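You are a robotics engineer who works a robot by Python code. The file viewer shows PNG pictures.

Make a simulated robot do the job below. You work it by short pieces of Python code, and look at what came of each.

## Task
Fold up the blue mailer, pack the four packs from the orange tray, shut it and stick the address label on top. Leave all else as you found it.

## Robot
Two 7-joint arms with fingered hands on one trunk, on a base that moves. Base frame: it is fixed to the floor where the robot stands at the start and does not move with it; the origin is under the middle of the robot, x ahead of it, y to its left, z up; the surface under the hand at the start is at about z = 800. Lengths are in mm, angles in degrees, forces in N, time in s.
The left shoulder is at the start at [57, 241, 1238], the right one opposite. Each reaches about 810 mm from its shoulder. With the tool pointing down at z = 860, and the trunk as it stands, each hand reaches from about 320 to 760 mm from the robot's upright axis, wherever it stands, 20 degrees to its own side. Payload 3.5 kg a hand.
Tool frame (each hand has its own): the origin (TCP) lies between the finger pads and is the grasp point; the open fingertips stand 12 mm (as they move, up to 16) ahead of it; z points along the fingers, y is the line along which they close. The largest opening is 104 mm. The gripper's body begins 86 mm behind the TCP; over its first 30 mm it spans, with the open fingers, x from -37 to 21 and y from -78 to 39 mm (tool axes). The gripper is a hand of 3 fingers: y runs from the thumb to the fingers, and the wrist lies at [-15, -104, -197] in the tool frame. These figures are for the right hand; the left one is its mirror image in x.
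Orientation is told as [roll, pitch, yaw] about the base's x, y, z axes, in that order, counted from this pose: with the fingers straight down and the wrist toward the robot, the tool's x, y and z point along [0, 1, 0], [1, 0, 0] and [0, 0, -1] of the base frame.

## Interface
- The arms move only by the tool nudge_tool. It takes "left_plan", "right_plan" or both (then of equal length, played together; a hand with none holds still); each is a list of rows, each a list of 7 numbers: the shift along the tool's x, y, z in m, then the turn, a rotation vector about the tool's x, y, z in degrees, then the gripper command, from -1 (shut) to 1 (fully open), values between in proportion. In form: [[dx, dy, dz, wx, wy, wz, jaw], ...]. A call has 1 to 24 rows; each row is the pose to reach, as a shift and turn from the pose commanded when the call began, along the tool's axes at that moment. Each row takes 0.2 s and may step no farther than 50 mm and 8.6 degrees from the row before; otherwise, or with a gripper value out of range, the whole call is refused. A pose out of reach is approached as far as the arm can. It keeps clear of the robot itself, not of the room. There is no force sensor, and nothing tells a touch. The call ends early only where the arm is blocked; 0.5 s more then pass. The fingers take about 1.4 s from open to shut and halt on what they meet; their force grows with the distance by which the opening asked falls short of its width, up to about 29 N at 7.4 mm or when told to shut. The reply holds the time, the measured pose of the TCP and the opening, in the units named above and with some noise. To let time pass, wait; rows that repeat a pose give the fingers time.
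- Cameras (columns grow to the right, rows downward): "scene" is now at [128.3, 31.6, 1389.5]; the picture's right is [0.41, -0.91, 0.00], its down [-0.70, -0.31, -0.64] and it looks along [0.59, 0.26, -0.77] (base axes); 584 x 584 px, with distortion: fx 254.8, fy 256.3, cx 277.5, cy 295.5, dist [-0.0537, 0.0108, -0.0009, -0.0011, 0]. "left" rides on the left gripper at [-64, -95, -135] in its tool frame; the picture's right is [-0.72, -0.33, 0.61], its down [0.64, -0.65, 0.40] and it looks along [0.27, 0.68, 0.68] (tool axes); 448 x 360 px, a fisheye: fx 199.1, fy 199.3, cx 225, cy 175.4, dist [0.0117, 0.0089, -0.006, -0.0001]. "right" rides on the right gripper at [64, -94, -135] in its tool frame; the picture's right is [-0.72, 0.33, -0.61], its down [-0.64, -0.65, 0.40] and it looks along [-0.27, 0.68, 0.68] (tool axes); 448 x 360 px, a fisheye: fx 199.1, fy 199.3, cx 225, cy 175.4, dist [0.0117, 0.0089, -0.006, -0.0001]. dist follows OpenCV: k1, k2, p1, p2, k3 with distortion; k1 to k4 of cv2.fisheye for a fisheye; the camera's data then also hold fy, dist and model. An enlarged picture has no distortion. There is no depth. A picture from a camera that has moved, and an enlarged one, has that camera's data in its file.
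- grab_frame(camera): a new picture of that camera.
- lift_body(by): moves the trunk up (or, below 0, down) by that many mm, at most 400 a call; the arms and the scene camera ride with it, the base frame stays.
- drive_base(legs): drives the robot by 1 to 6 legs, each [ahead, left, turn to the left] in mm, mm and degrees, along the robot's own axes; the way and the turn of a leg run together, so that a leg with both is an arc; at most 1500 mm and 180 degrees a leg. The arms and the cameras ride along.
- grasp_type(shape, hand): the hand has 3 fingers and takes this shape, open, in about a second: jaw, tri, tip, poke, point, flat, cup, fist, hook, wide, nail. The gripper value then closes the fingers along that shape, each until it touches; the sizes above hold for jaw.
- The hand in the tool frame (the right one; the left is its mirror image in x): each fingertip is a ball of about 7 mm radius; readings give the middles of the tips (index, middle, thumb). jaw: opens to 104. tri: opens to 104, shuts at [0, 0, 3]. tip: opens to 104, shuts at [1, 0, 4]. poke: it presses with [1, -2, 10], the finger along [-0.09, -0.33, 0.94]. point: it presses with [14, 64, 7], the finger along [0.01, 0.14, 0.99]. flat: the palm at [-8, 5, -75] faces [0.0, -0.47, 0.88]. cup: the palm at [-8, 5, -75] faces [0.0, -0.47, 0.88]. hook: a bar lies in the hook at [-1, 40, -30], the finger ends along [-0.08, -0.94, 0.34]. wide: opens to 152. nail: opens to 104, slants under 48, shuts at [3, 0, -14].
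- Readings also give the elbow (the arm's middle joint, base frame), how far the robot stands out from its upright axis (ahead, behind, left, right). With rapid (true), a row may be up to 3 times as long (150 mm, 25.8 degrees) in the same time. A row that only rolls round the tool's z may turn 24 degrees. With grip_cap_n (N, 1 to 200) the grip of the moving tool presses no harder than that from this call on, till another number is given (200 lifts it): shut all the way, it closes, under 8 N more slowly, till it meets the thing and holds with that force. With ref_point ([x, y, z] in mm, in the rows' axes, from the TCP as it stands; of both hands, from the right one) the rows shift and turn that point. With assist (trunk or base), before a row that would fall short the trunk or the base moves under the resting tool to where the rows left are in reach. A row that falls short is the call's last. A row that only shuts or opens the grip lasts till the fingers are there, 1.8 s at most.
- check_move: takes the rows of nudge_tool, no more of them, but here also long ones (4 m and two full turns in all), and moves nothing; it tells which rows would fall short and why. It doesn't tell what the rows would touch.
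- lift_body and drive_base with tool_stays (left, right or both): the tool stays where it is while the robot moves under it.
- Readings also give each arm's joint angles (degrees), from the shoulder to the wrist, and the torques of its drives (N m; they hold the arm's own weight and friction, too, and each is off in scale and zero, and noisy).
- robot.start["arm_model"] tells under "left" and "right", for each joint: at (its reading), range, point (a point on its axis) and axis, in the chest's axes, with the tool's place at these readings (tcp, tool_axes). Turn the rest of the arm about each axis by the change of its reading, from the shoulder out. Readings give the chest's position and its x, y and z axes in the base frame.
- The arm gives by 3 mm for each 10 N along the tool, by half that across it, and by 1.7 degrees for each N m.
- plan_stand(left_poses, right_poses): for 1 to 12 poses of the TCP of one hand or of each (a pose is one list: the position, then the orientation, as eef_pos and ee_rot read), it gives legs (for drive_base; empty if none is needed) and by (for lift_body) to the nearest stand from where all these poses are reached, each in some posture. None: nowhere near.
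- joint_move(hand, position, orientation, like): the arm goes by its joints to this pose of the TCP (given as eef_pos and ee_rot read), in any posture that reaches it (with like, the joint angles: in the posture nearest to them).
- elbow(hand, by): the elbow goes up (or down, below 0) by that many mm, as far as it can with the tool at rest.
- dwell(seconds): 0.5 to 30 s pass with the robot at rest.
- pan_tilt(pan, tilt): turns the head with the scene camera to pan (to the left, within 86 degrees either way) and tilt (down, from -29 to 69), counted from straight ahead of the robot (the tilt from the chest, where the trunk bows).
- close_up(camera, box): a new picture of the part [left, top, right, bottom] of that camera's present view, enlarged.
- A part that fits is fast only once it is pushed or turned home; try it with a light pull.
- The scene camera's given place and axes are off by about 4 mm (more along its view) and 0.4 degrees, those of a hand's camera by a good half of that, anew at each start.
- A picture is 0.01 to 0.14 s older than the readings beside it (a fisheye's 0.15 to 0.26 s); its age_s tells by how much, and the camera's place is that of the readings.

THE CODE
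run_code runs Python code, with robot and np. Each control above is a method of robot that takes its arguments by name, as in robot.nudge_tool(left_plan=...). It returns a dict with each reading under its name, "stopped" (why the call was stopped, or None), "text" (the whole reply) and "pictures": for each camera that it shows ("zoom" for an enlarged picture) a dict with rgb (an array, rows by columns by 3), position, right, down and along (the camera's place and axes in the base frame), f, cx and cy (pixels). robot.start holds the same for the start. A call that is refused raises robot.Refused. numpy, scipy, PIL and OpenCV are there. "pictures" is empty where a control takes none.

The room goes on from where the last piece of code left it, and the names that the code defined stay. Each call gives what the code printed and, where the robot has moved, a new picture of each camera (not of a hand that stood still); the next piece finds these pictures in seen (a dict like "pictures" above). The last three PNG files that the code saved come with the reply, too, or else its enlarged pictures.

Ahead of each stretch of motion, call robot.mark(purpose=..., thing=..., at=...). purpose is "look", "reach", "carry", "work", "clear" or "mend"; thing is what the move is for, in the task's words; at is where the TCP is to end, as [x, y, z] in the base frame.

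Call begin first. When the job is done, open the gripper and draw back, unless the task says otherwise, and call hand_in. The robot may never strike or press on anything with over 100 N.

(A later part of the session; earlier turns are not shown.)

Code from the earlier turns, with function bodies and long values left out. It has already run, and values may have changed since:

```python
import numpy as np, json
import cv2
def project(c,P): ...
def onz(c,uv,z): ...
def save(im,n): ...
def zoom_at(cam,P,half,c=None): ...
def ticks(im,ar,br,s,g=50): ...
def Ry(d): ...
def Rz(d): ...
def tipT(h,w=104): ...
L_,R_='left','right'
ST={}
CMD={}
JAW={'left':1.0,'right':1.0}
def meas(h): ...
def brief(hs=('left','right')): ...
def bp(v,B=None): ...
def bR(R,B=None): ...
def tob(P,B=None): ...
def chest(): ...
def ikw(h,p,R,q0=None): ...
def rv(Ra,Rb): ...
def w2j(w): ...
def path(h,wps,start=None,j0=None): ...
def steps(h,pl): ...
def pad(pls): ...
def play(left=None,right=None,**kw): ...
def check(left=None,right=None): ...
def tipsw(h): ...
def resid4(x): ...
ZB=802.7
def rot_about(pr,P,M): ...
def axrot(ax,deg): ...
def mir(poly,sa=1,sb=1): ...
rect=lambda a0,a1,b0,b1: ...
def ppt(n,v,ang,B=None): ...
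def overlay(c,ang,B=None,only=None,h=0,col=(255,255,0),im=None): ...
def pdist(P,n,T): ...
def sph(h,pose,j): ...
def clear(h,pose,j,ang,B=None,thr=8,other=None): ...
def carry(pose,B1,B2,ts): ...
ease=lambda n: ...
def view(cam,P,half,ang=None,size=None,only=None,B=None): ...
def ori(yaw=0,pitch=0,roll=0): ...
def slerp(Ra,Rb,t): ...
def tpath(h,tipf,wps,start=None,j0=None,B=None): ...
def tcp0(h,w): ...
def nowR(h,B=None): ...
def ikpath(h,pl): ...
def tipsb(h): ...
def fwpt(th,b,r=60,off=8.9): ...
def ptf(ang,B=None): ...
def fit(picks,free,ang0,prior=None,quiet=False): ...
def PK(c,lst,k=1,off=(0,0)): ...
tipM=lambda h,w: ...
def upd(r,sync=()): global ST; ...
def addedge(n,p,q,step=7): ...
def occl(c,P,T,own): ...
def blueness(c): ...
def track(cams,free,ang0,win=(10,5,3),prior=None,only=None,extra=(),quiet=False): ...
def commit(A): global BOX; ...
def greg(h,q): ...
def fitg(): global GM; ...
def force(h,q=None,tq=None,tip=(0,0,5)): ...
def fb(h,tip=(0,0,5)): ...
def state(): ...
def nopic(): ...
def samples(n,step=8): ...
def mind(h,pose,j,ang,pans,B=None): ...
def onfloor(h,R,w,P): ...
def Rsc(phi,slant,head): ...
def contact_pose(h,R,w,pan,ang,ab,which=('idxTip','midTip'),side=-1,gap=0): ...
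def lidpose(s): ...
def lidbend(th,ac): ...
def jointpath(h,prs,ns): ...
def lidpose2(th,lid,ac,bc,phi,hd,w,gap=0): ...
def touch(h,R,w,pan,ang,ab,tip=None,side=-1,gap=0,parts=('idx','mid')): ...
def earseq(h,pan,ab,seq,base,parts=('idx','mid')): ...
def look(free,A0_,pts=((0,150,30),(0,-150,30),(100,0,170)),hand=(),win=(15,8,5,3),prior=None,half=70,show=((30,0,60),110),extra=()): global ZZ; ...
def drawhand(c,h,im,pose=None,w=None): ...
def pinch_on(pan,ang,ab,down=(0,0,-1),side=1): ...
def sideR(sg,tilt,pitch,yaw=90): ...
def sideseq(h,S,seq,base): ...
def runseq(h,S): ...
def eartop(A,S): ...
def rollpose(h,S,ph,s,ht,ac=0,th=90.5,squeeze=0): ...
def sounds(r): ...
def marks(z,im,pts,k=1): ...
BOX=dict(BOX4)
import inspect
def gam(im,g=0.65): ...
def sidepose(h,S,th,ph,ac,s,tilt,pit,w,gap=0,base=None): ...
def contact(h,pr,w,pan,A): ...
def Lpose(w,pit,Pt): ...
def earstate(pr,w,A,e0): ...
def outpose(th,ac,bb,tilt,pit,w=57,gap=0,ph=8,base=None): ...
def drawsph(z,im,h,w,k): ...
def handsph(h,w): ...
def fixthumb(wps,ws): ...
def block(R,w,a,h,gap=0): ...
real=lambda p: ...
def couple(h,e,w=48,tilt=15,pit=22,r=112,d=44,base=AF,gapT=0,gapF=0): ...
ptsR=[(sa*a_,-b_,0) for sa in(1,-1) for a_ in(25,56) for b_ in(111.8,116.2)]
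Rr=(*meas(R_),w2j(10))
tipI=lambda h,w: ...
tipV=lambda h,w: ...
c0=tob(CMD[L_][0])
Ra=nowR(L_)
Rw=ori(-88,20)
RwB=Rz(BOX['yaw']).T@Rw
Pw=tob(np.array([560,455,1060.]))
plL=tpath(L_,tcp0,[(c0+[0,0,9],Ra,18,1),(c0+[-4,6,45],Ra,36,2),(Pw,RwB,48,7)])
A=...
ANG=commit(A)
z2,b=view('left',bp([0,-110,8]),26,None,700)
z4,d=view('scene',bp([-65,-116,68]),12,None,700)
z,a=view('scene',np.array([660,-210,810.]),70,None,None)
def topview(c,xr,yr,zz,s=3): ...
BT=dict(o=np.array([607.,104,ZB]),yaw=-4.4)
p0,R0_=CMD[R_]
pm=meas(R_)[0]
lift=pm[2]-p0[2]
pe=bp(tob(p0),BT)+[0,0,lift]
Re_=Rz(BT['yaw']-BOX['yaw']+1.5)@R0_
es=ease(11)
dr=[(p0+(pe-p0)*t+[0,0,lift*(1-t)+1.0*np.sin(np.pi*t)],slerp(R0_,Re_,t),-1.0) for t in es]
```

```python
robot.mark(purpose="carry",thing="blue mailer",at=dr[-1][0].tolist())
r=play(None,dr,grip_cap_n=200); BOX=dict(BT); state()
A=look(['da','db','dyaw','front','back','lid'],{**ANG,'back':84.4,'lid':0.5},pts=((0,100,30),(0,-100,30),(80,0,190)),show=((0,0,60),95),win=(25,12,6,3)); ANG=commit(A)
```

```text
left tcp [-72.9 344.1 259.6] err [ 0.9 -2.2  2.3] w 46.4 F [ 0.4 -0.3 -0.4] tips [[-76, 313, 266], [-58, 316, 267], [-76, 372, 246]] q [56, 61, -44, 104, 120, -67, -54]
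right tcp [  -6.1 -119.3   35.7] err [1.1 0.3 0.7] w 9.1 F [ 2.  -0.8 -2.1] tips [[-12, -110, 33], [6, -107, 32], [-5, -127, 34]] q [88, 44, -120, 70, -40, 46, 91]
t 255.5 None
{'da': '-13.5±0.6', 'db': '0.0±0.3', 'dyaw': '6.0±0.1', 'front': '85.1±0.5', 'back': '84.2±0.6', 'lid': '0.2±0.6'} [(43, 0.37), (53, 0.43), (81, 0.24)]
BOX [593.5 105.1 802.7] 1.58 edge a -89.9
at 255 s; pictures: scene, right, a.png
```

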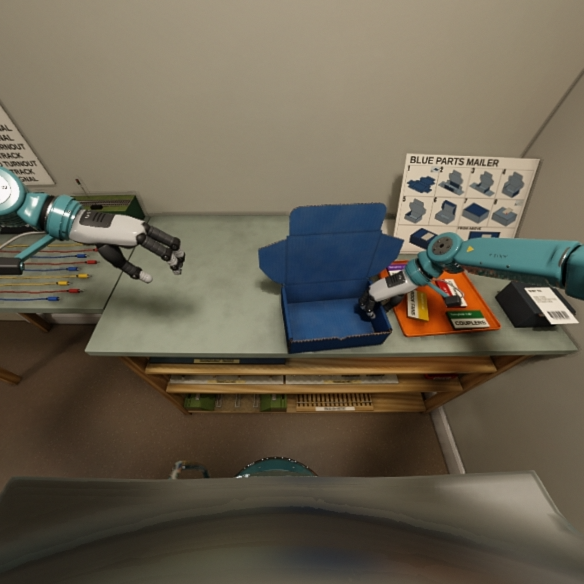

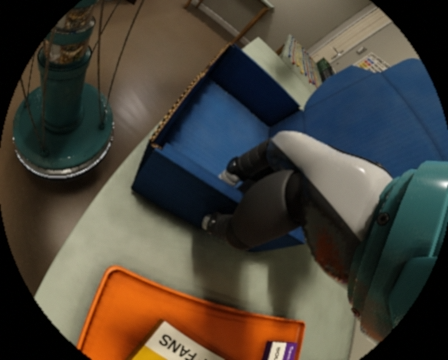

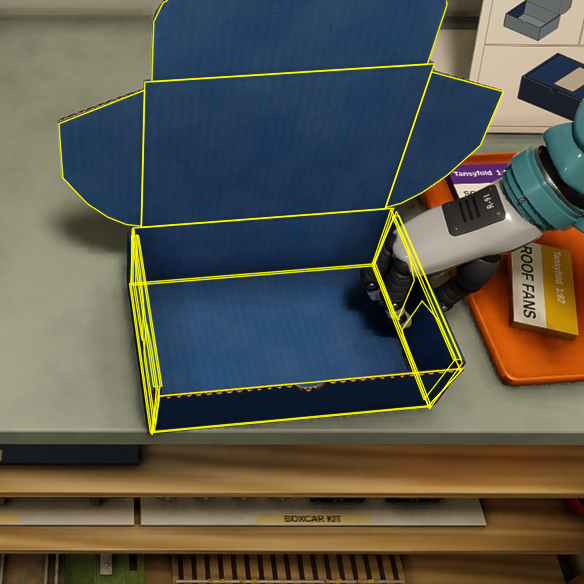

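```python
p0,R0_=CMD[R_]; dr=[(p0+np.array([20,-2,0])*t+[0,0,1.5*np.sin(np.pi*t)],Rz(-11*t)@R0_,-1.0) for t in ease(4)]
dr+=[(dr[-1][0]+[0,0,1],dr[-1][1],w2j(20)),(dr[-1][0]+[0,0,4],dr[-1][1],w2j(28))]
robot.mark(purpose="carry",thing="blue mailer",at=dr[-1][0].tolist())
r=play(None,dr); BOX=dict(o=np.array([620,102,ZB]),yaw=-3.); state()
A=look(['da','db','dyaw','front','back','lid'],ANG,pts=((0,100,30),(0,-100,30),(80,0,190)),hand=[('right',(-10,-90,40),90)],show=((0,0,60),95),win=(25,12,6,3)); ANG=commit(A)
z4,d=view('scene',bp([-25,-110,30]),24,None,700); z3,c=view('right',bp([-66,-116,74]),14,None,700)
save(np.hstack([marks(z4,d,ptsR,700/584),marks(z3,c,[(a_,b_,76.3) for a_ in(-73.5,-55,-40) for b_ in (-112,-120.8)],700/448)]),'c.png')
```

```text
left tcp [-76.6 348.7 258.6] err [ 1.8 -0.7  1.3] w 46.4 F [ 0.4 -0.1 -0.2] tips [[-80, 318, 265], [-63, 320, 266], [-79, 377, 245]] q [56, 61, -44, 104, 120, -67, -54]
right tcp [  -1.9 -119.5   39.5] err [ 1.3 -0.5  0.5] w 27.9 F [ 0.5 -0.9  0.2] tips [[-4, -98, 35], [14, -103, 35], [-8, -140, 37]] q [90, 44, -121, 70, -40, 40, 101]
t 257.7 None
{'da': '32.1±0.6', 'db': '-6.2±0.2', 'dyaw': '-17.1±0.1', 'front': '86.6±0.5', 'back': '81.3±0.8', 'lid': '3.3±1.0'} [(44, 0.4), (37, 0.43), (94, 0.3), (28, 0.43)]
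BOX [651.8  94.1 802.7] -20.07 edge a -148.8
at 258 s; pictures: scene, right, a.png, c.png
```

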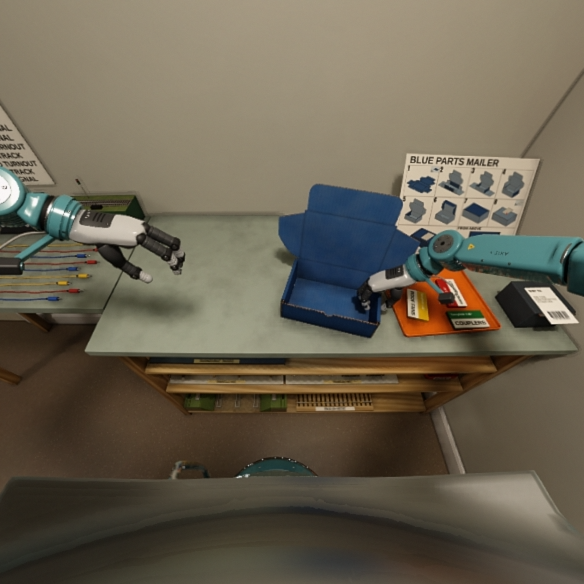

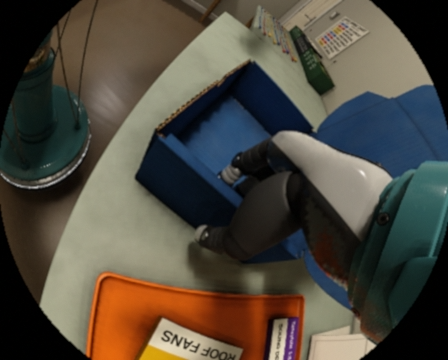

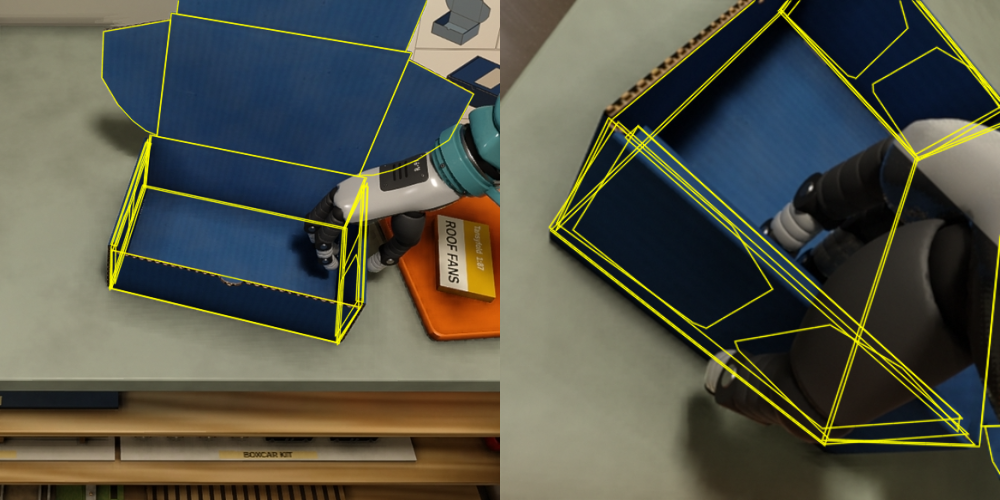

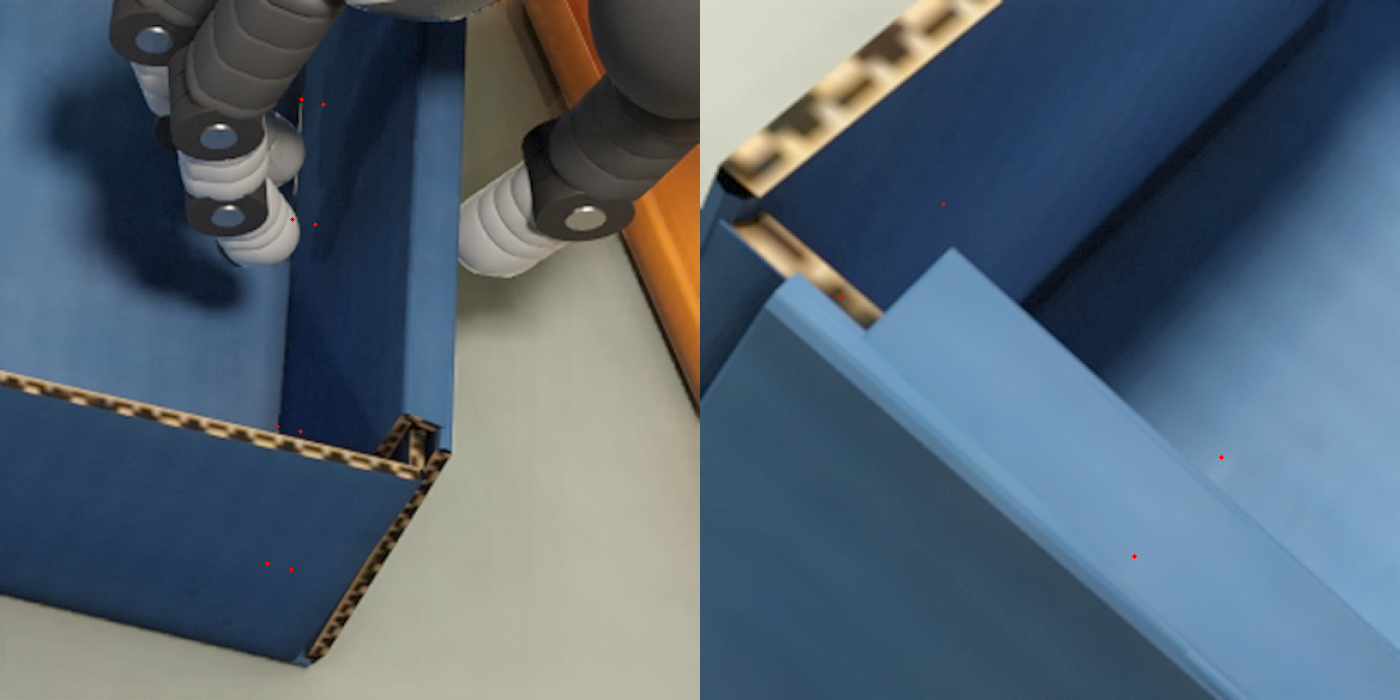

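```python
Rq=ori(90,-1); c1=np.array([-3,-117,38.])
pl=tpath(R_,tcp0,[(c1,Rq,14,2)]); pl+=[(*pl[-1][:2],-1.0)]
robot.mark(purpose="mend",thing="blue mailer, which swung round",at=pl[-1][0].tolist())
p0,R0_=pl[-1][:2]
pl+=[(p0+np.array([3,6,0])*t+[0,0,-1.0],Rz(17.5*t)@R0_,-1.0) for t in ease(6)]
r=play(None,pl); BOX=dict(o=np.array([622,106,ZB]),yaw=-4.); state()
A=look(['da','db','dyaw','front','back','lid'],{**ANG,'back':84.3,'lid':0.3,'front':84.5},pts=((0,100,30),(0,-100,30),(80,0,190)),show=((0,0,60),95),win=(25,12,6,3)); ANG=commit(A)
```

```text
left tcp [-84.3 343.2 258.6] err [ 1.9 -0.7  1.3] w 46.4 F [ 0.3 -0.  -0.2] tips [[-87, 312, 265], [-70, 315, 266], [-87, 371, 245]] q [56, 61, -44, 104, 120, -67, -54]
right tcp [  -1.6 -115.4   38.2] err [ 0.6 -0.2  1.2] w 8.8 F [ 0.4 -0.5 -0.8] tips [[-6, -105, 35], [9, -106, 36], [-4, -123, 37]] q [85, 39, -115, 59, -37, 55, 83]
t 260.5 None
{'da': '27.3±1.1', 'db': '0.2±0.5', 'dyaw': '-13.1±0.1', 'front': '85.3±0.9', 'back': '83.7±1.2', 'lid': '0.7±1.3'} [(35, 0.46), (32, 0.4), (82, 0.22)]
BOX [649.3 104.3 802.7] -17.07 edge a -145.6
at 261 s; pictures: scene, right, a.png
```

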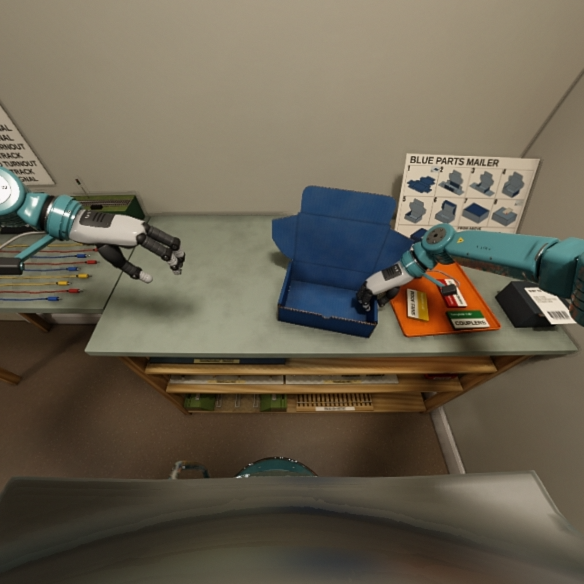

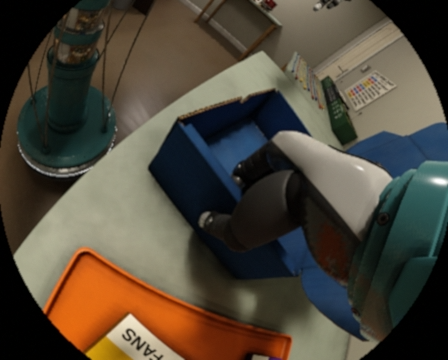

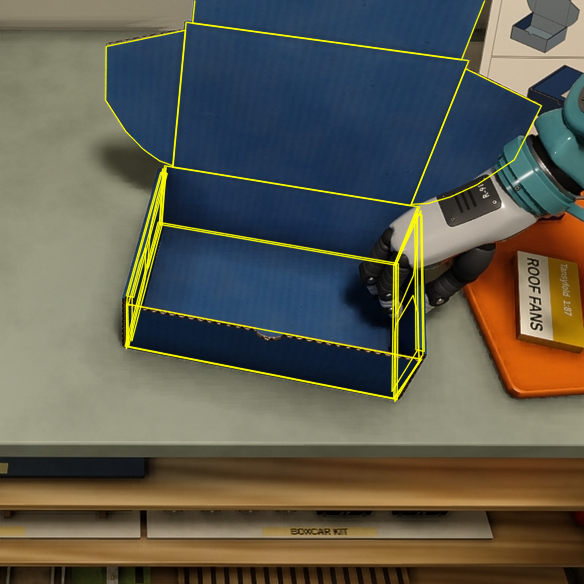

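```python
p0,R0_=CMD[R_]
pl=[(p0+np.array([10,40,0])*t+[0,0,min(1,3*t)*2.2],Rz(-3*t)@R0_,-1.0) for t in ease(5)]
robot.mark(purpose="mend",thing="blue mailer, which swung round",at=pl[-1][0].tolist())
r=play(None,pl); BOX=dict(o=np.array([645,146,ZB]),yaw=-11.); state()
A=look(['da','db','dyaw','front','back','lid'],{**ANG,'back':84.3,'lid':0.3,'front':84.5},pts=((0,100,30),(0,-100,30),(80,0,190)),hand=[('right',(-10,-90,40),90)],show=((0,0,60),95),win=(30,15,8,4,3)); ANG=commit(A); state()
```

```text
left tcp [-140.5  286.7  258.6] err [ 1.9 -0.4  1.3] w 46.4 F [ 0.3  0.  -0.2] tips [[-140, 256, 265], [-123, 260, 266], [-147, 314, 245]] q [56, 61, -44, 104, 120, -67, -54]
right tcp [  -1.3 -118.6   39.2] err [-0.4 -1.6 -0. ] w 9.0 F [ 0.5 -0.7  0.6] tips [[-9, -109, 36], [8, -107, 36], [-1, -126, 38]] q [86, 36, -116, 62, -38, 49, 91]
t 262.0 None
{'da': '-10.7±0.6', 'db': '0.3±0.3', 'dyaw': '5.6±0.1', 'front': '87.2±0.5', 'back': '82.2±0.6', 'lid': '1.7±0.7'} [(44, 0.47), (47, 0.34), (78, 0.17), (25, 1.2)]
BOX [634.5 148.3 802.7] -5.36 edge a -127.5
left tcp [-101.   297.8  258.6] err [ 1.9 -0.6  1.3] w 46.4 F [ 0.3 -0.  -0.2] tips [[-103, 267, 265], [-86, 270, 266], [-104, 326, 245]] q [56, 61, -44, 104, 120, -67, -54]
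right tcp [  -2.3 -119.2   39.2] err [-0.6 -1.5 -0. ] w 9.0 F [ 0.4 -0.8  0.6] tips [[-9, -108, 36], [8, -109, 36], [-3, -127, 38]] q [86, 36, -116, 62, -38, 49, 91]
t 262.0 None
at 262 s; pictures: scene, right, a.png
```

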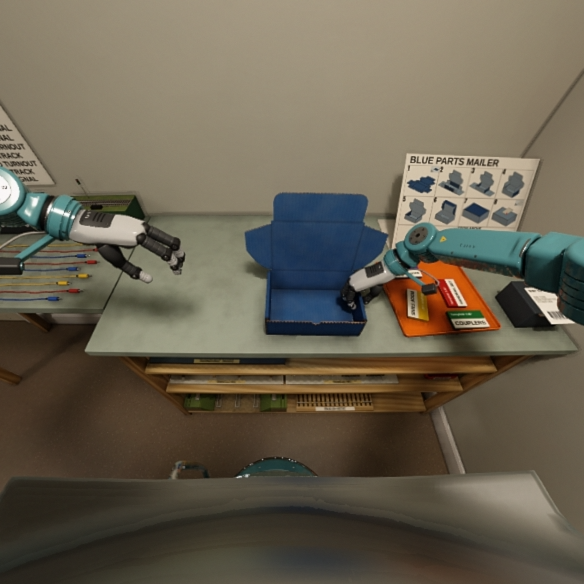

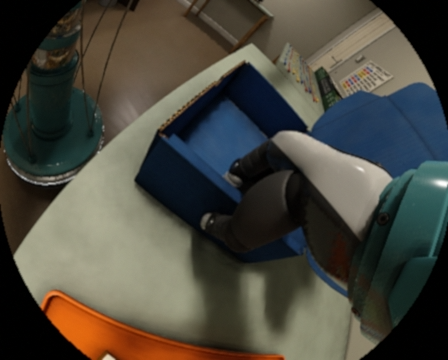

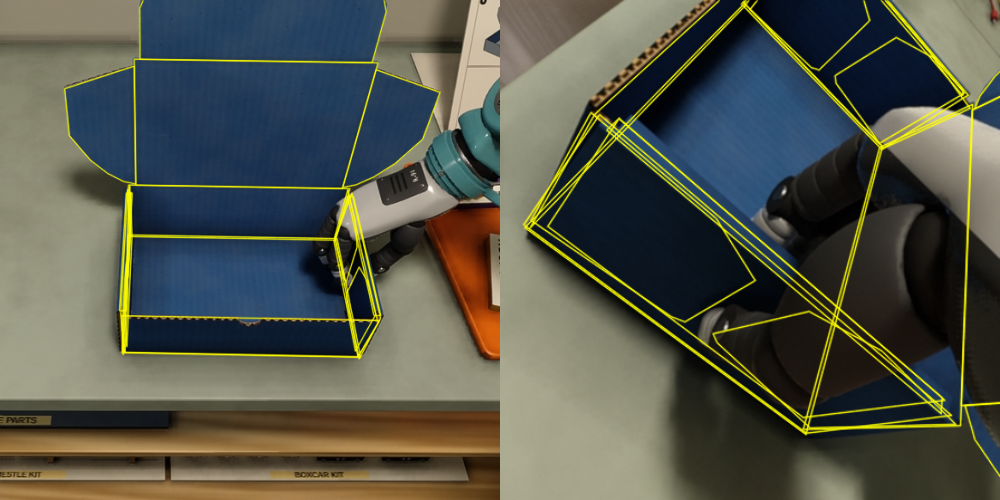

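```python
c0=tob(CMD[R_][0]); Ra=nowR(R_); Rq=ori(90,2)
pl0=tpath(R_,tcp0,[(c0+[0,0,0],Ra,26,2)])
plR=pl0+tpath(R_,tipT,[([-2,-135,80],slerp(Ra,Rq,.7),26,2),([-2,-123,97],Rq,26,2),([-2,-115.5,91],Rq,26,1)],start=pl0[-1][:2],j0=pl0[-1][2])
robot.mark(purpose="work",thing="top of the right side wall of the blue mailer",at=plR[-1][0].tolist())
r=play(None,plR); state()
A=look(['da','db','dyaw','front','back','lid'],{**ANG,'back':84.3,'lid':0.3,'front':84.5},pts=((0,100,30),(0,-100,30),(80,0,190)),hand=[('right',(-10,-90,40),90)],show=((0,0,60),95),win=(12,8,4,3)); ANG=commit(A); state()
z4,d=view('scene',bp([-25,-110,50]),24,None,700); z3,c=view('right',bp([-30,-116,74]),40,None,700)
mk=[(a_,b_,76.3) for a_ in(-73.5,-50,-25,0) for b_ in (-112,-120.8)]
save(np.hstack([marks(z4,d,mk,700/584),marks(z3,c,mk,700/448)]),'c.png')
```

```text
left tcp [-100.9  297.9  258.4] err [ 2.  -0.5  1.1] w 46.4 F [0.3 0.1 0.1] tips [[-103, 267, 265], [-86, 270, 266], [-104, 326, 245]] q [56, 61, -44, 104, 120, -67, -54]
right tcp [ -1.7 -96.7  95.4] err [ 0.3 -1.6  1.7] w 26.3 F [ 0.7 -0.1 -1.3] tips [[-8, -77, 93], [9, -76, 92], [-1, -118, 92]] q [93, 38, -115, 70, -38, 50, 97]
t 264.4 None
{'da': '0.6±0.5', 'db': '-0.4±0.2', 'dyaw': '0.2±0.1', 'front': '86.1±0.4', 'back': '82.5±0.8', 'lid': '2.0±0.9'} [(40, 0.43), (42, 0.44), (70, 0.17), (54, 0.92)]
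BOX [635.  147.8 802.7] -5.19 edge a -128.0
left tcp [-100.6  298.6  258.4] err [ 2.  -0.5  1.1] w 46.4 F [0.3 0.1 0.1] tips [[-103, 268, 265], [-86, 270, 266], [-104, 327, 245]] q [56, 61, -44, 104, 120, -67, -54]
right tcp [ -2.5 -96.3  95.4] err [ 0.3 -1.6  1.7] w 26.3 F [ 0.7 -0.1 -1.3] tips [[-9, -76, 93], [8, -76, 92], [-2, -117, 92]] q [93, 38, -115, 70, -38, 50, 97]
t 264.4 None
at 264 s; pictures: scene, right, a.png, c.png
```

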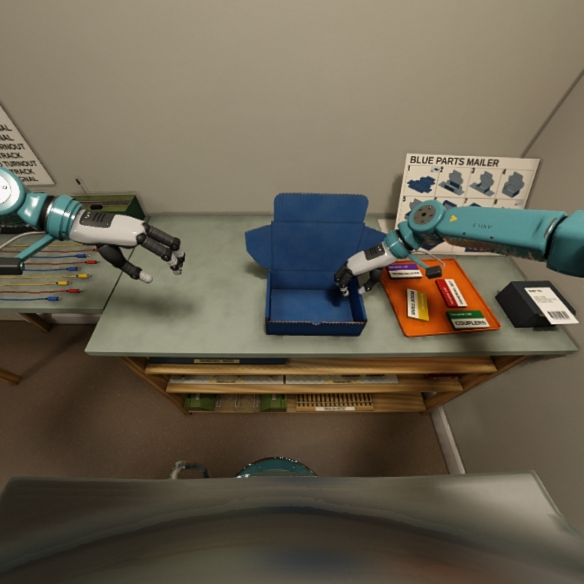

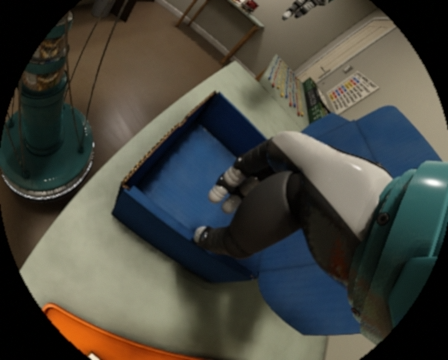

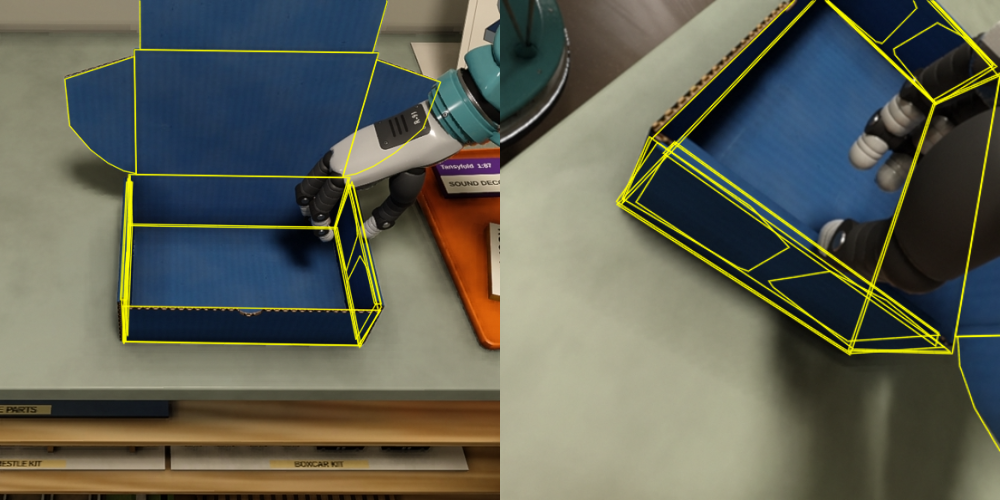

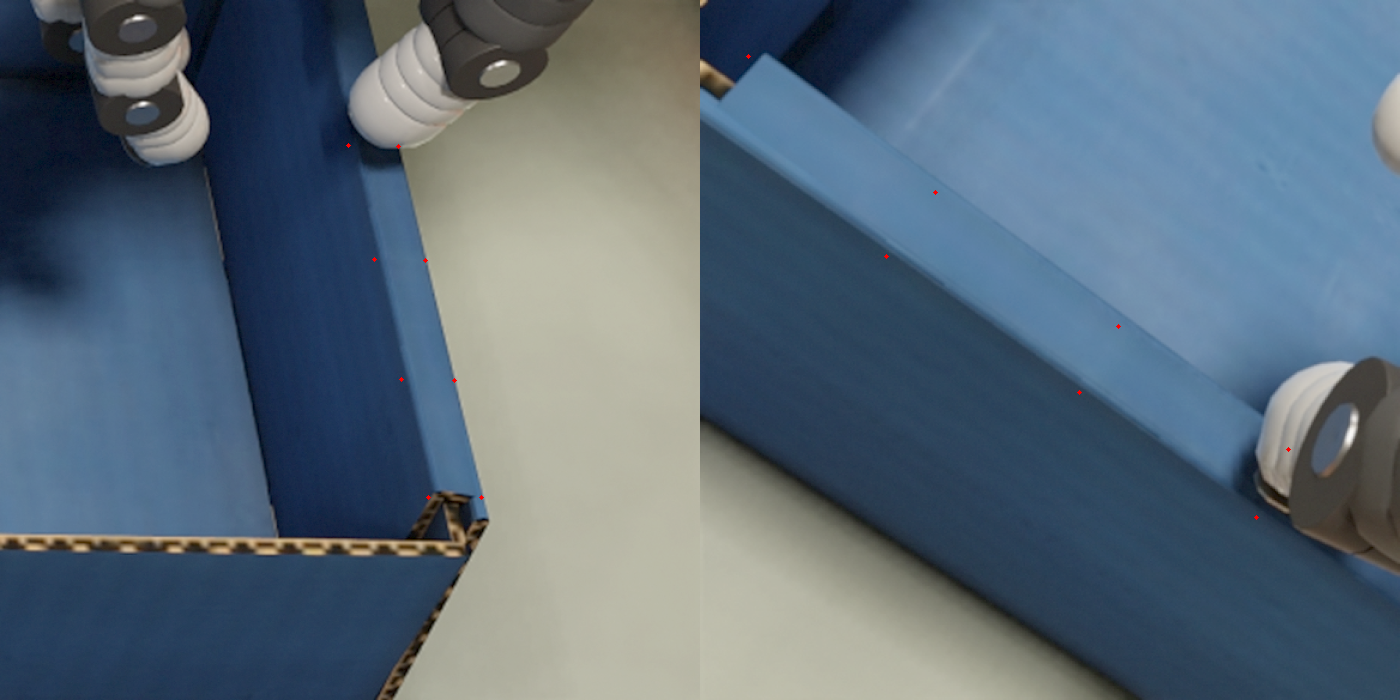

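```python
plR=tpath(R_,tipT,[([-2,-114.3,84],Rq,26,1),([-2,-112.8,74],Rq,26,2)])
r=play(None,plR); sounds(r); print(fb(R_,tipT(R_,26)),[tob(t).round(1) for t in tipsw(R_)])
z4,d=view('scene',bp([-25,-110,50]),24,None,700); save(marks(z4,d,mk,700/584),'c.png')
Cp,CR=chest(); x0,y0,h0=ST['robot x, y, heading']
def Bat(ahead,left=0): return dict(o=np.array([x0,y0,ZB])+Rz(h0)@[ahead,left,0],yaw=h0)
for ahead in (430,450,470):
    B_=Bat(ahead); q=[56,61,-44,104,120,-67,-54]; o=[]
    for e in (0,30,60,90,133):
        pr,A_,y=couple(L_,e,r=100); q,er,m=ikw(L_,bp(pr[0],B_),bR(pr[1],B_),q); o.append((q.round().astype(int).tolist(),round(er),round(m)))
    print(ahead,o)
```

```text
TEXT: ["right joints allow a turn about the tool's z of: [40.0, -50.0]"]
[  3.    3.  -22.9] [array([ -6.2, -74.2,  85.9]), array([ 10.4, -73.8,  84.8]), array([  -1.8, -116.5,   85. ])]
430 [([66, 30, -52, 66, 110, -86, -94], 0, 29), ([48, 39, -38, 93, 100, -64, -69], 0, 51), ([37, 46, -38, 112, 76, -41, -36], 0, 32), ([30, 41, -35, 122, 44, -42, -5], 0, 22), ([38, 39, -42, 117, 52, -42, -14], 0, 27)]
450 [([69, 26, -52, 57, 110, -89, -98], 0, 26), ([50, 36, -38, 87, 100, -66, -72], 0, 49), ([39, 43, -37, 108, 78, -43, -39], 0, 36), ([33, 39, -36, 117, 46, -41, -8], 0, 27), ([41, 37, -43, 112, 56, -41, -17], 0, 32)]
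470 [([73, 21, -52, 45, 108, -92, -103], 0, 23), ([53, 33, -37, 81, 99, -68, -74], 0, 47), ([41, 40, -36, 102, 80, -45, -43], 0, 42), ([35, 38, -36, 113, 49, -41, -12], 0, 31), ([43, 35, -43, 107, 59, -41, -21], 0, 37)]
at 265 s; pictures: scene, right, c.png
```

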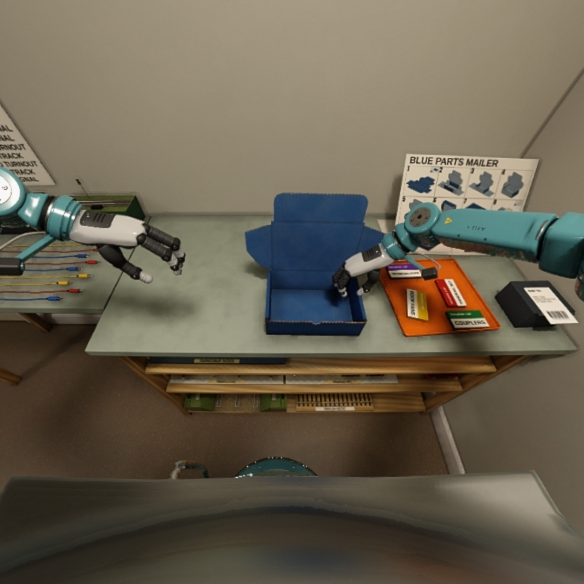

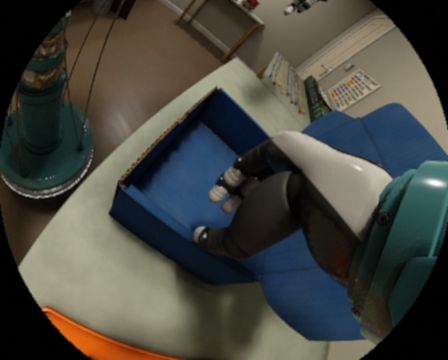

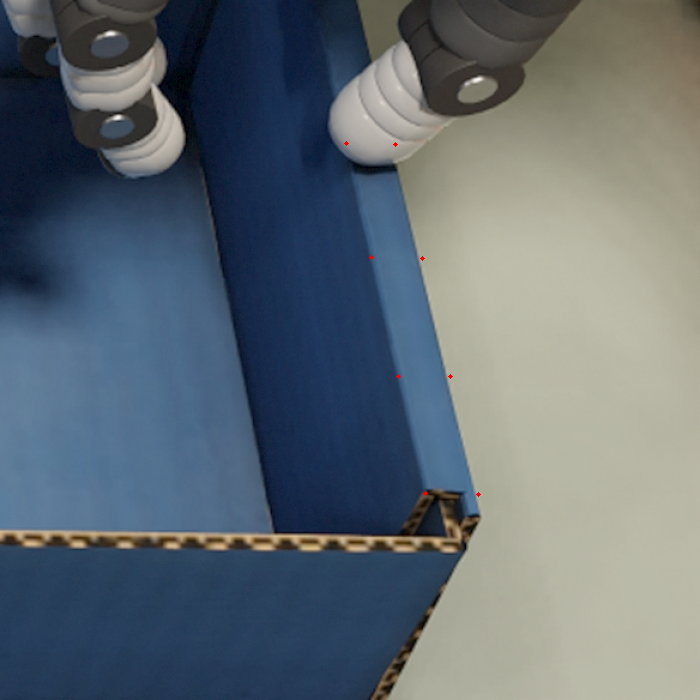

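```python
ZT0=view('scene',np.array([660,-210,810.]),70)[0]
p0,R0_=CMD[R_]
plR=path(R_,[(p0+[0,-3,26],R0_,w2j(30),2),(np.array([552,-40,950.]),ori(72,0),w2j(78),4)])
robot.mark(purpose="reach",thing="ROOF FANS pack",at=[614,-134,950])
r=play(None,plR)
x0,y0,h0=ST['robot x, y, heading']; tgt=BOX['o']-Rz(BOX['yaw'])@[465,0,0]; d=Rz(h0).T@(tgt-[x0,y0,0]); leg=[round(float(d[0]),1),round(float(d[1]),1),round(float(BOX['yaw']-h0),1)]; print(leg)
for h in (L_,R_): print(h,clear(h,(CMD[h][0]+Rz(h0)@[d[0],d[1],0],CMD[h][1]),JAW[h],ANG,None,60),clear(h,(CMD[h][0]+Rz(h0)@[d[0]/2,d[1]/2,0],CMD[h][1]),JAW[h],ANG,None,60))
brief(); nopic()
```

```text
[67.4, -89.5, -1.1]
left [] []
right [] []
left pos [ 562.1  452.8 1060.5] rot [0.0, -20.1, -88.1] w 46.4 err [ 2.1 -2.2  0.5] [-0.1 -0.  -0.1] q [57, 62, -44, 105, 120, -67, -54]
right pos [554.  -40.6 950.7] rot [0.0, -0.2, 71.9] w 75.5 err [ 2.  -0.6  0.7] [ 0.2 -0.1 -0.1] q [108, 64, -123, 96, -49, 46, 112]
t 267.2 stopped None
at 267 s; pictures: scene, right, n.png
```

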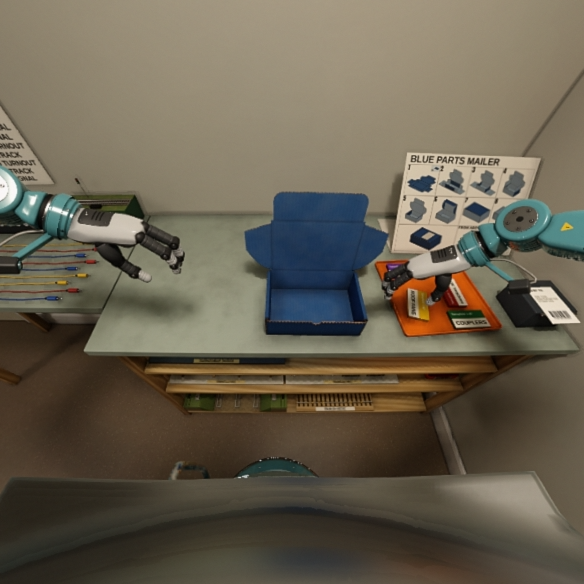

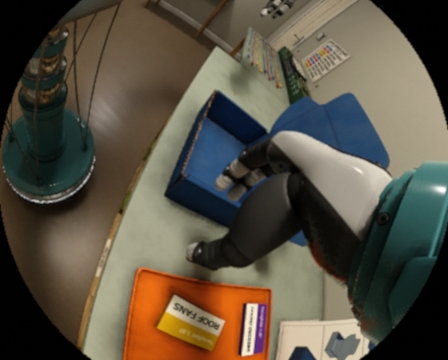

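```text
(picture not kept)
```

```python
print(ST['right_elbow'],ST['stands out'])
r=upd(robot.drive_base(legs=[leg]),('left','right')); print(r['stopped'],ST['robot x, y, heading'],ST['chest position']); brief()
A=look(['da','db','dyaw','front','back','lid'],{**ANG,'back':84.3,'lid':0.3,'front':84.5},pts=((0,100,30),(0,-100,30),(80,0,190)),hand=[('left',(0,0,60),90),('right',(0,0,60),70)],show=((0,0,60),110),win=(15,8,4,3),prior={'front':1,'back':1}); ANG=commit(A)
zs=view('scene',np.array([660,-210,810.]),75)[0]; zr=view('right',np.array([650,-210,810.]),110)[0]
save(np.hstack([topview(zs,(490,840),(-390,-50),816,2.2),topview(zr,(490,840),(-390,-50),816,2.2)]),'b.png')
```

```text
[290.3, -231.8, 1256.5] [502.0, 240.0, 571.0, 571.0]
None [170.6, 185.1, -4.7] [209.0, 182.9, 1238.1]
left pos [ 624.9  349.  1060.6] rot [0.0, -20.0, -89.2] w 46.6 err [0. 0. 0.] [0. 0. 0.] q [57, 62, -44, 105, 120, -67, -54]
right pos [ 608.6 -144.   951.3] rot [0.2, -0.1, 70.9] w 79.0 err [0. 0. 0.] [0. 0. 0.] q [108, 63, -123, 95, -49, 46, 112]
t 268.7 stopped None
{'da': '0.9±0.2', 'db': '-0.8±0.2', 'dyaw': '-0.4±0.1', 'front': '85.9±0.2', 'back': '82.9±0.3', 'lid': '1.6±0.4'} [(57, 0.44), (66, 0.39), (88, 0.39), (77, 0.91), (68, 0.99)]
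BOX [635.9 146.9 802.7] -5.61 edge a -128.9
at 269 s; pictures: scene, right, left, a.png, b.png
```

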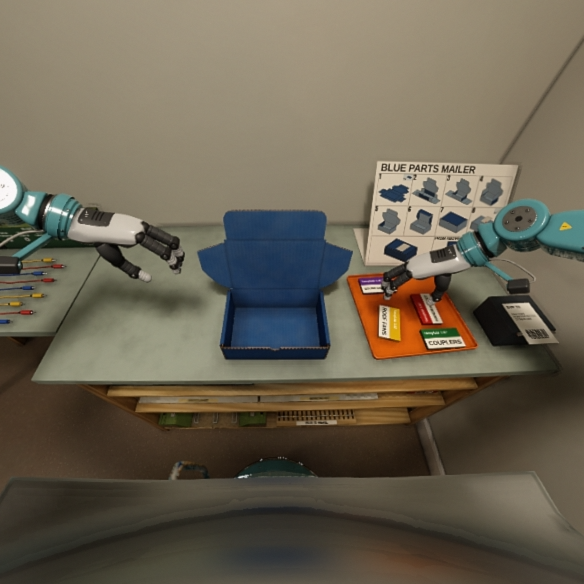

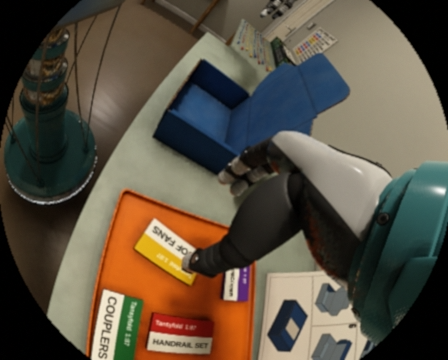

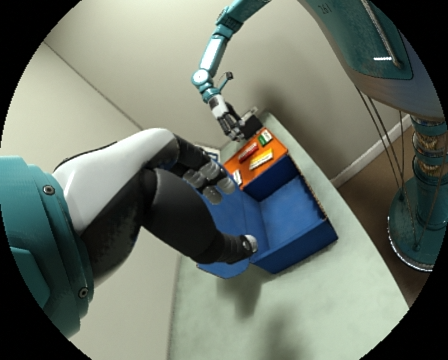

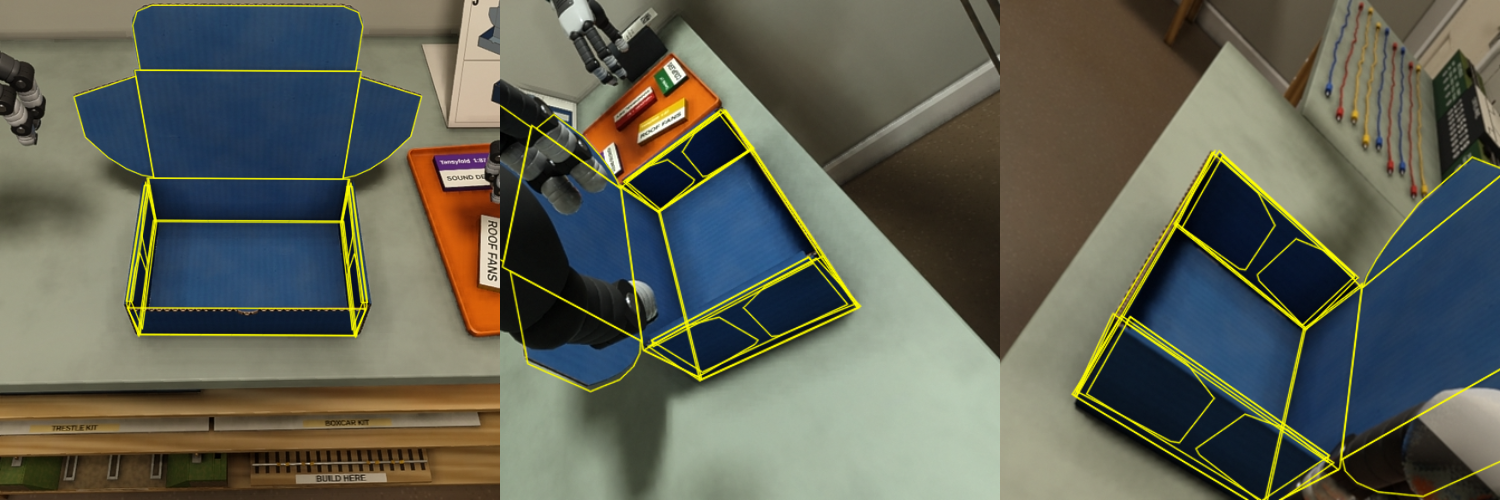

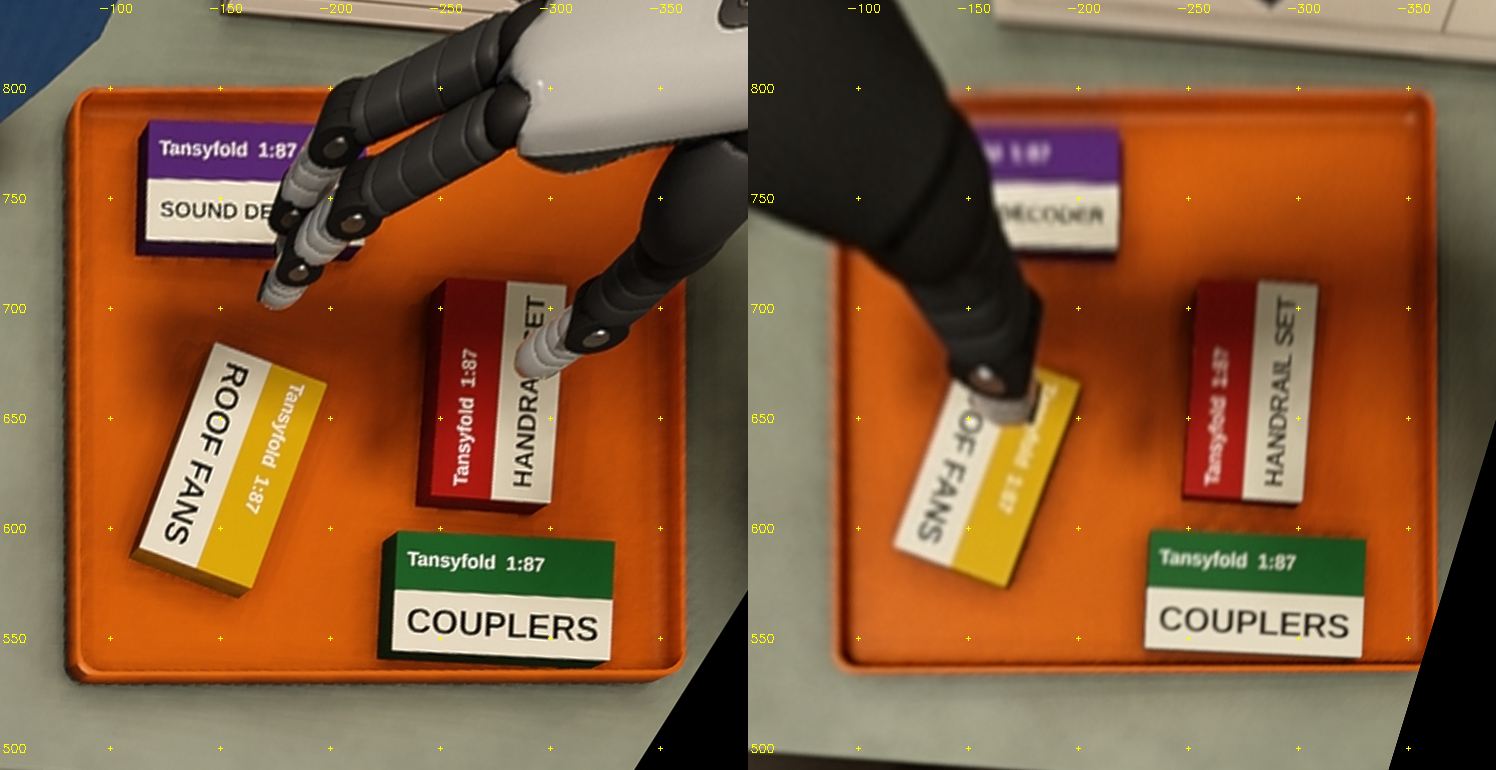

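```python
PACK={'ROOF FANS':(629.5,-158,69.5),'HANDRAIL SET':(662.7,-278.5,86)}
def down_to(x,y,yaw,z=814.0,w=76,n=(3,2)):
    R=ori(yaw); return [(np.array([x,y,z+32]),R,w2j(w),n[0]),(np.array([x,y,z]),R,w2j(w),n[1])]
x,y,yw=PACK['ROOF FANS']; pk=path(R_,down_to(x-1,y+1,yw))
def to_box(start,a,b,h,yaw,n_over,zc=925,j=-1.0):
    p0,Ra=start; R=bR(ori(yaw)); P=bp([a,b,h]); d=P-p0; d[2]=0; u=d/np.linalg.norm(d); L=np.linalg.norm(d)
    wps=[(p0+[0,0,24],Ra,j,2),(np.r_[(p0+u*min(60,.25*L))[:2],zc-22],slerp(Ra,R,.2),j,3),(np.r_[(P-u*22)[:2],zc-4],slerp(Ra,R,.95),j,n_over),(np.r_[P[:2],P[2]+42],R,j,2),(P,R,j,2)]
    return path(R_,wps,start=start,j0=j)
pc=to_box(pk[-1][:2],0,-42,12.3,90,4)
for i,(p,R,j) in enumerate(pc): print(i,tob(p).round(),clear(R_,(p,R),w2j(56),ANG,None,12))
check(None,pk+pc); ikpath(R_,pk+pc); nopic()
```

```text
0 [  22. -303.   22.] []
1 [  22. -303.   35.] []
2 [  22. -294.   57.] []
3 [  20. -271.   83.] []
4 [  17. -243.  100.] []
5 [  14. -203.  107.] []
6 [   9. -148.  113.] []
7 [  5. -96. 117.] []
8 [  2. -64. 118.] []
9 [  1. -49.  93.] []
10 [ -0. -42.  54.] []
11 [ -0. -42.  31.] []
12 [ -0. -42.  12.] ['base:idxTip 2', 'table:idxTip 4']
right steps [55.3  2.8] 18
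every row is in reach
right fingertips at the last pose, as now bent (base frame): [[628.0, 153.0, 811.0], [645.0, 150.0, 811.0], [625.0, 59.0, 812.0]]
right ik worst err 0 min margin 31 end q [62, 26, -80, 78, -92, 51, 131]
at 269 s; pictures: scene, n.png
```

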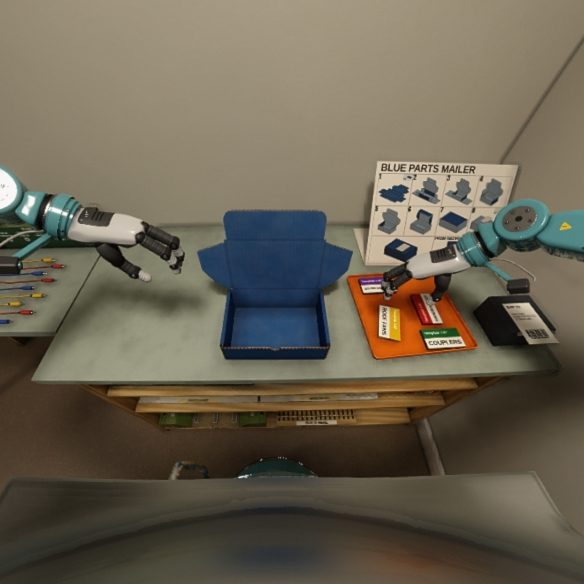

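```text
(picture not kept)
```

```python
from scipy.interpolate import PchipInterpolator
def flow(h,pts,R1=None,j1=None,start=None,j0=None,v=44,v0=14,v1=12,acc=13,rot=(.1,.8),jw=(0,.7),nmin=0):
    """smooth path through world points, easing in and out; turns and sets the jaw on the way"""
    p0,Ra=start or CMD[h]; j0=JAW[h] if j0 is None else j0; R1=Ra if R1 is None else R1; j1=j0 if j1 is None else j1
    P=np.array([p0,*pts],float); s=np.r_[0,np.cumsum(np.linalg.norm(np.diff(P,axis=0),axis=1))]; f=PchipInterpolator(s,P); u=np.linspace(0,s[-1],400); Q=f(u); S=np.r_[0,np.cumsum(np.linalg.norm(np.diff(Q,axis=0),axis=1))]
    ang=np.linalg.norm(rv(Ra,R1)); n=max(2,nmin,int(np.ceil(ang/8.2/(rot[1]-rot[0]))))
    while True:
        k=np.arange(n); st=np.minimum(v,np.minimum(v0+acc*k,v1+acc*(n-1-k)))
        if st.sum()>=S[-1]: break
        n+=1
    d=np.cumsum(st)/st.sum()*S[-1]; t=(k+1)/n; tr=np.clip((t-rot[0])/(rot[1]-rot[0]),0,1); tj=np.clip((t-jw[0])/(jw[1]-jw[0]),0,1)
    return [(f(np.interp(d[i],S,u)),slerp(Ra,R1,tr[i]),float(j0+(j1-j0)*tj[i])) for i in range(n)]
x,y,yw=PACK['ROOF FANS']
pk=flow(R_,[[x-2,y+1,850],[x-1.5,y+1,814]],ori(yw),None,v1=8)
robot.mark(purpose="reach",thing="ROOF FANS pack",at=pk[-1][0].tolist())
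r=play(None,pk); print([t.round(1) for t in tipsw(R_)],fb(R_))
r=play(None,[(*CMD[R_],-1.0)],grip_cap_n=14); brief((R_,)); print([t.round(1) for t in tipsw(R_)],fb(R_))
z1,a=view('scene',np.array([x,y,812]),22,None,600); z2,b=view('right',np.array([x,y,812]),70,None,600); save(np.hstack([a,b]),'a.png')
```

```text
[array([ 637.5, -109. ,  811.8]), array([ 653.8, -116.3,  812.2]), array([ 611.2, -198.9,  812.8])] [ 1.9  0.2 -4.7]
right pos [ 627.7 -154.1  816. ] rot [-0.3, -0.1, 69.7] w 55.5 err [-0.3  2.9  2. ] [-0.  -0.3  0.2] q [83, 53, -116, 74, -39, 39, 93]
t 271.6 stopped None
[array([ 633.6, -119.4,  813.3]), array([ 648.9, -128. ,  812.1]), array([ 615.3, -187.9,  812.3])] [ 0.4 -1.  -4.5]
at 272 s; pictures: scene, right, a.png
```

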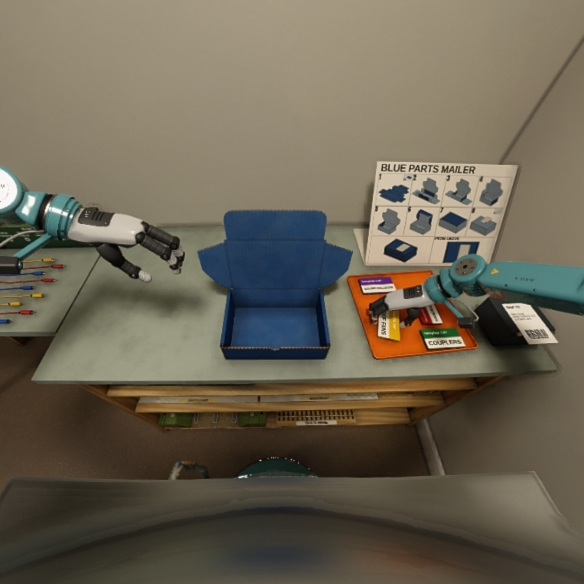

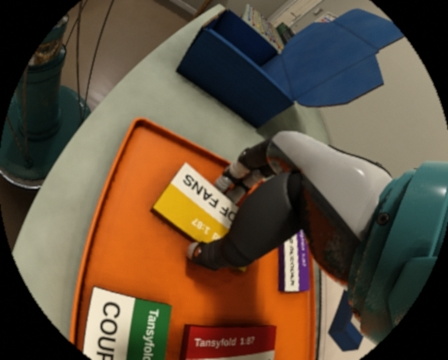

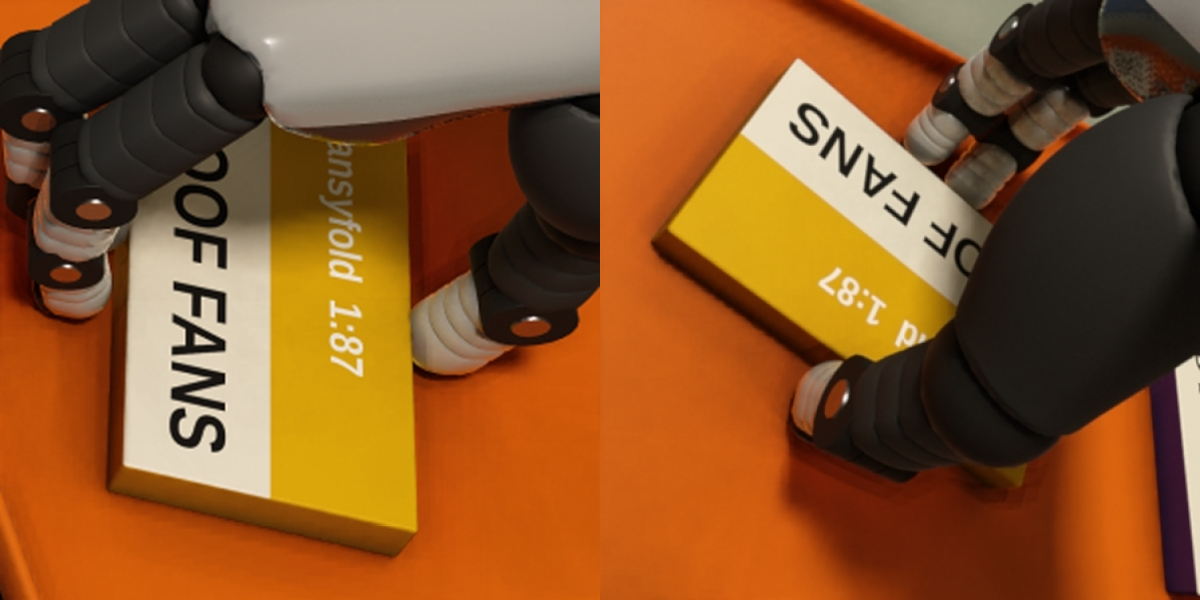

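```python
def carry_in(a,b,h,yaw,zc=922,rot=(.15,.8)):
    p0=CMD[R_][0]; P=bp([a,b,h]); d=P-p0; d[2]=0; L=np.linalg.norm(d); u=d/L
    return flow(R_,[p0+[0,0,26],np.r_[(p0+u*50)[:2],zc-28],np.r_[(P-u*110)[:2],zc],np.r_[(P-u*16)[:2],zc-12],P+[0,0,50],P],bR(ori(yaw)),-1.0,j0=-1.0,v0=6,v1=7,rot=rot)
pc=carry_in(0,-42,13.0,90)
print([c for p,R,j in pc for c in clear(R_,(p,R),w2j(56),ANG,None,12)],len(pc))
robot.mark(purpose="carry",thing="ROOF FANS pack",at=pc[-1][0].tolist())
r=play(None,pc); state()
z1,a=view('scene',bp([0,-20,20]),48,None,600); z2,b=view('right',bp([0,-42,10]),90,None,600); save(np.hstack([a,b]),'a.png')
```

```text
['table:idxTip 9', 'base:idxTip 9', 'table:idxTip 12', 'base:idxTip 2', 'table:idxTip 5'] 13
left tcp [-30.5 199.7 259.7] err [ 0.1 -0.3  1.8] w 46.6 F [ 0.4 -0.1 -0.3] tips [[-33, 169, 266], [-16, 171, 267], [-34, 229, 246]] q [57, 62, -44, 105, 120, -67, -54]
right tcp [ -2.2 -41.6  14.1] err [-2.2  0.4  1.1] w 47.4 F [ 1.2 -0.  -2.3] tips [[-8, -12, 10], [8, -12, 10], [-3, -76, 11]] q [88, 21, -122, 79, -51, 26, 119]
t 274.6 None
at 275 s; pictures: scene, right, a.png
```

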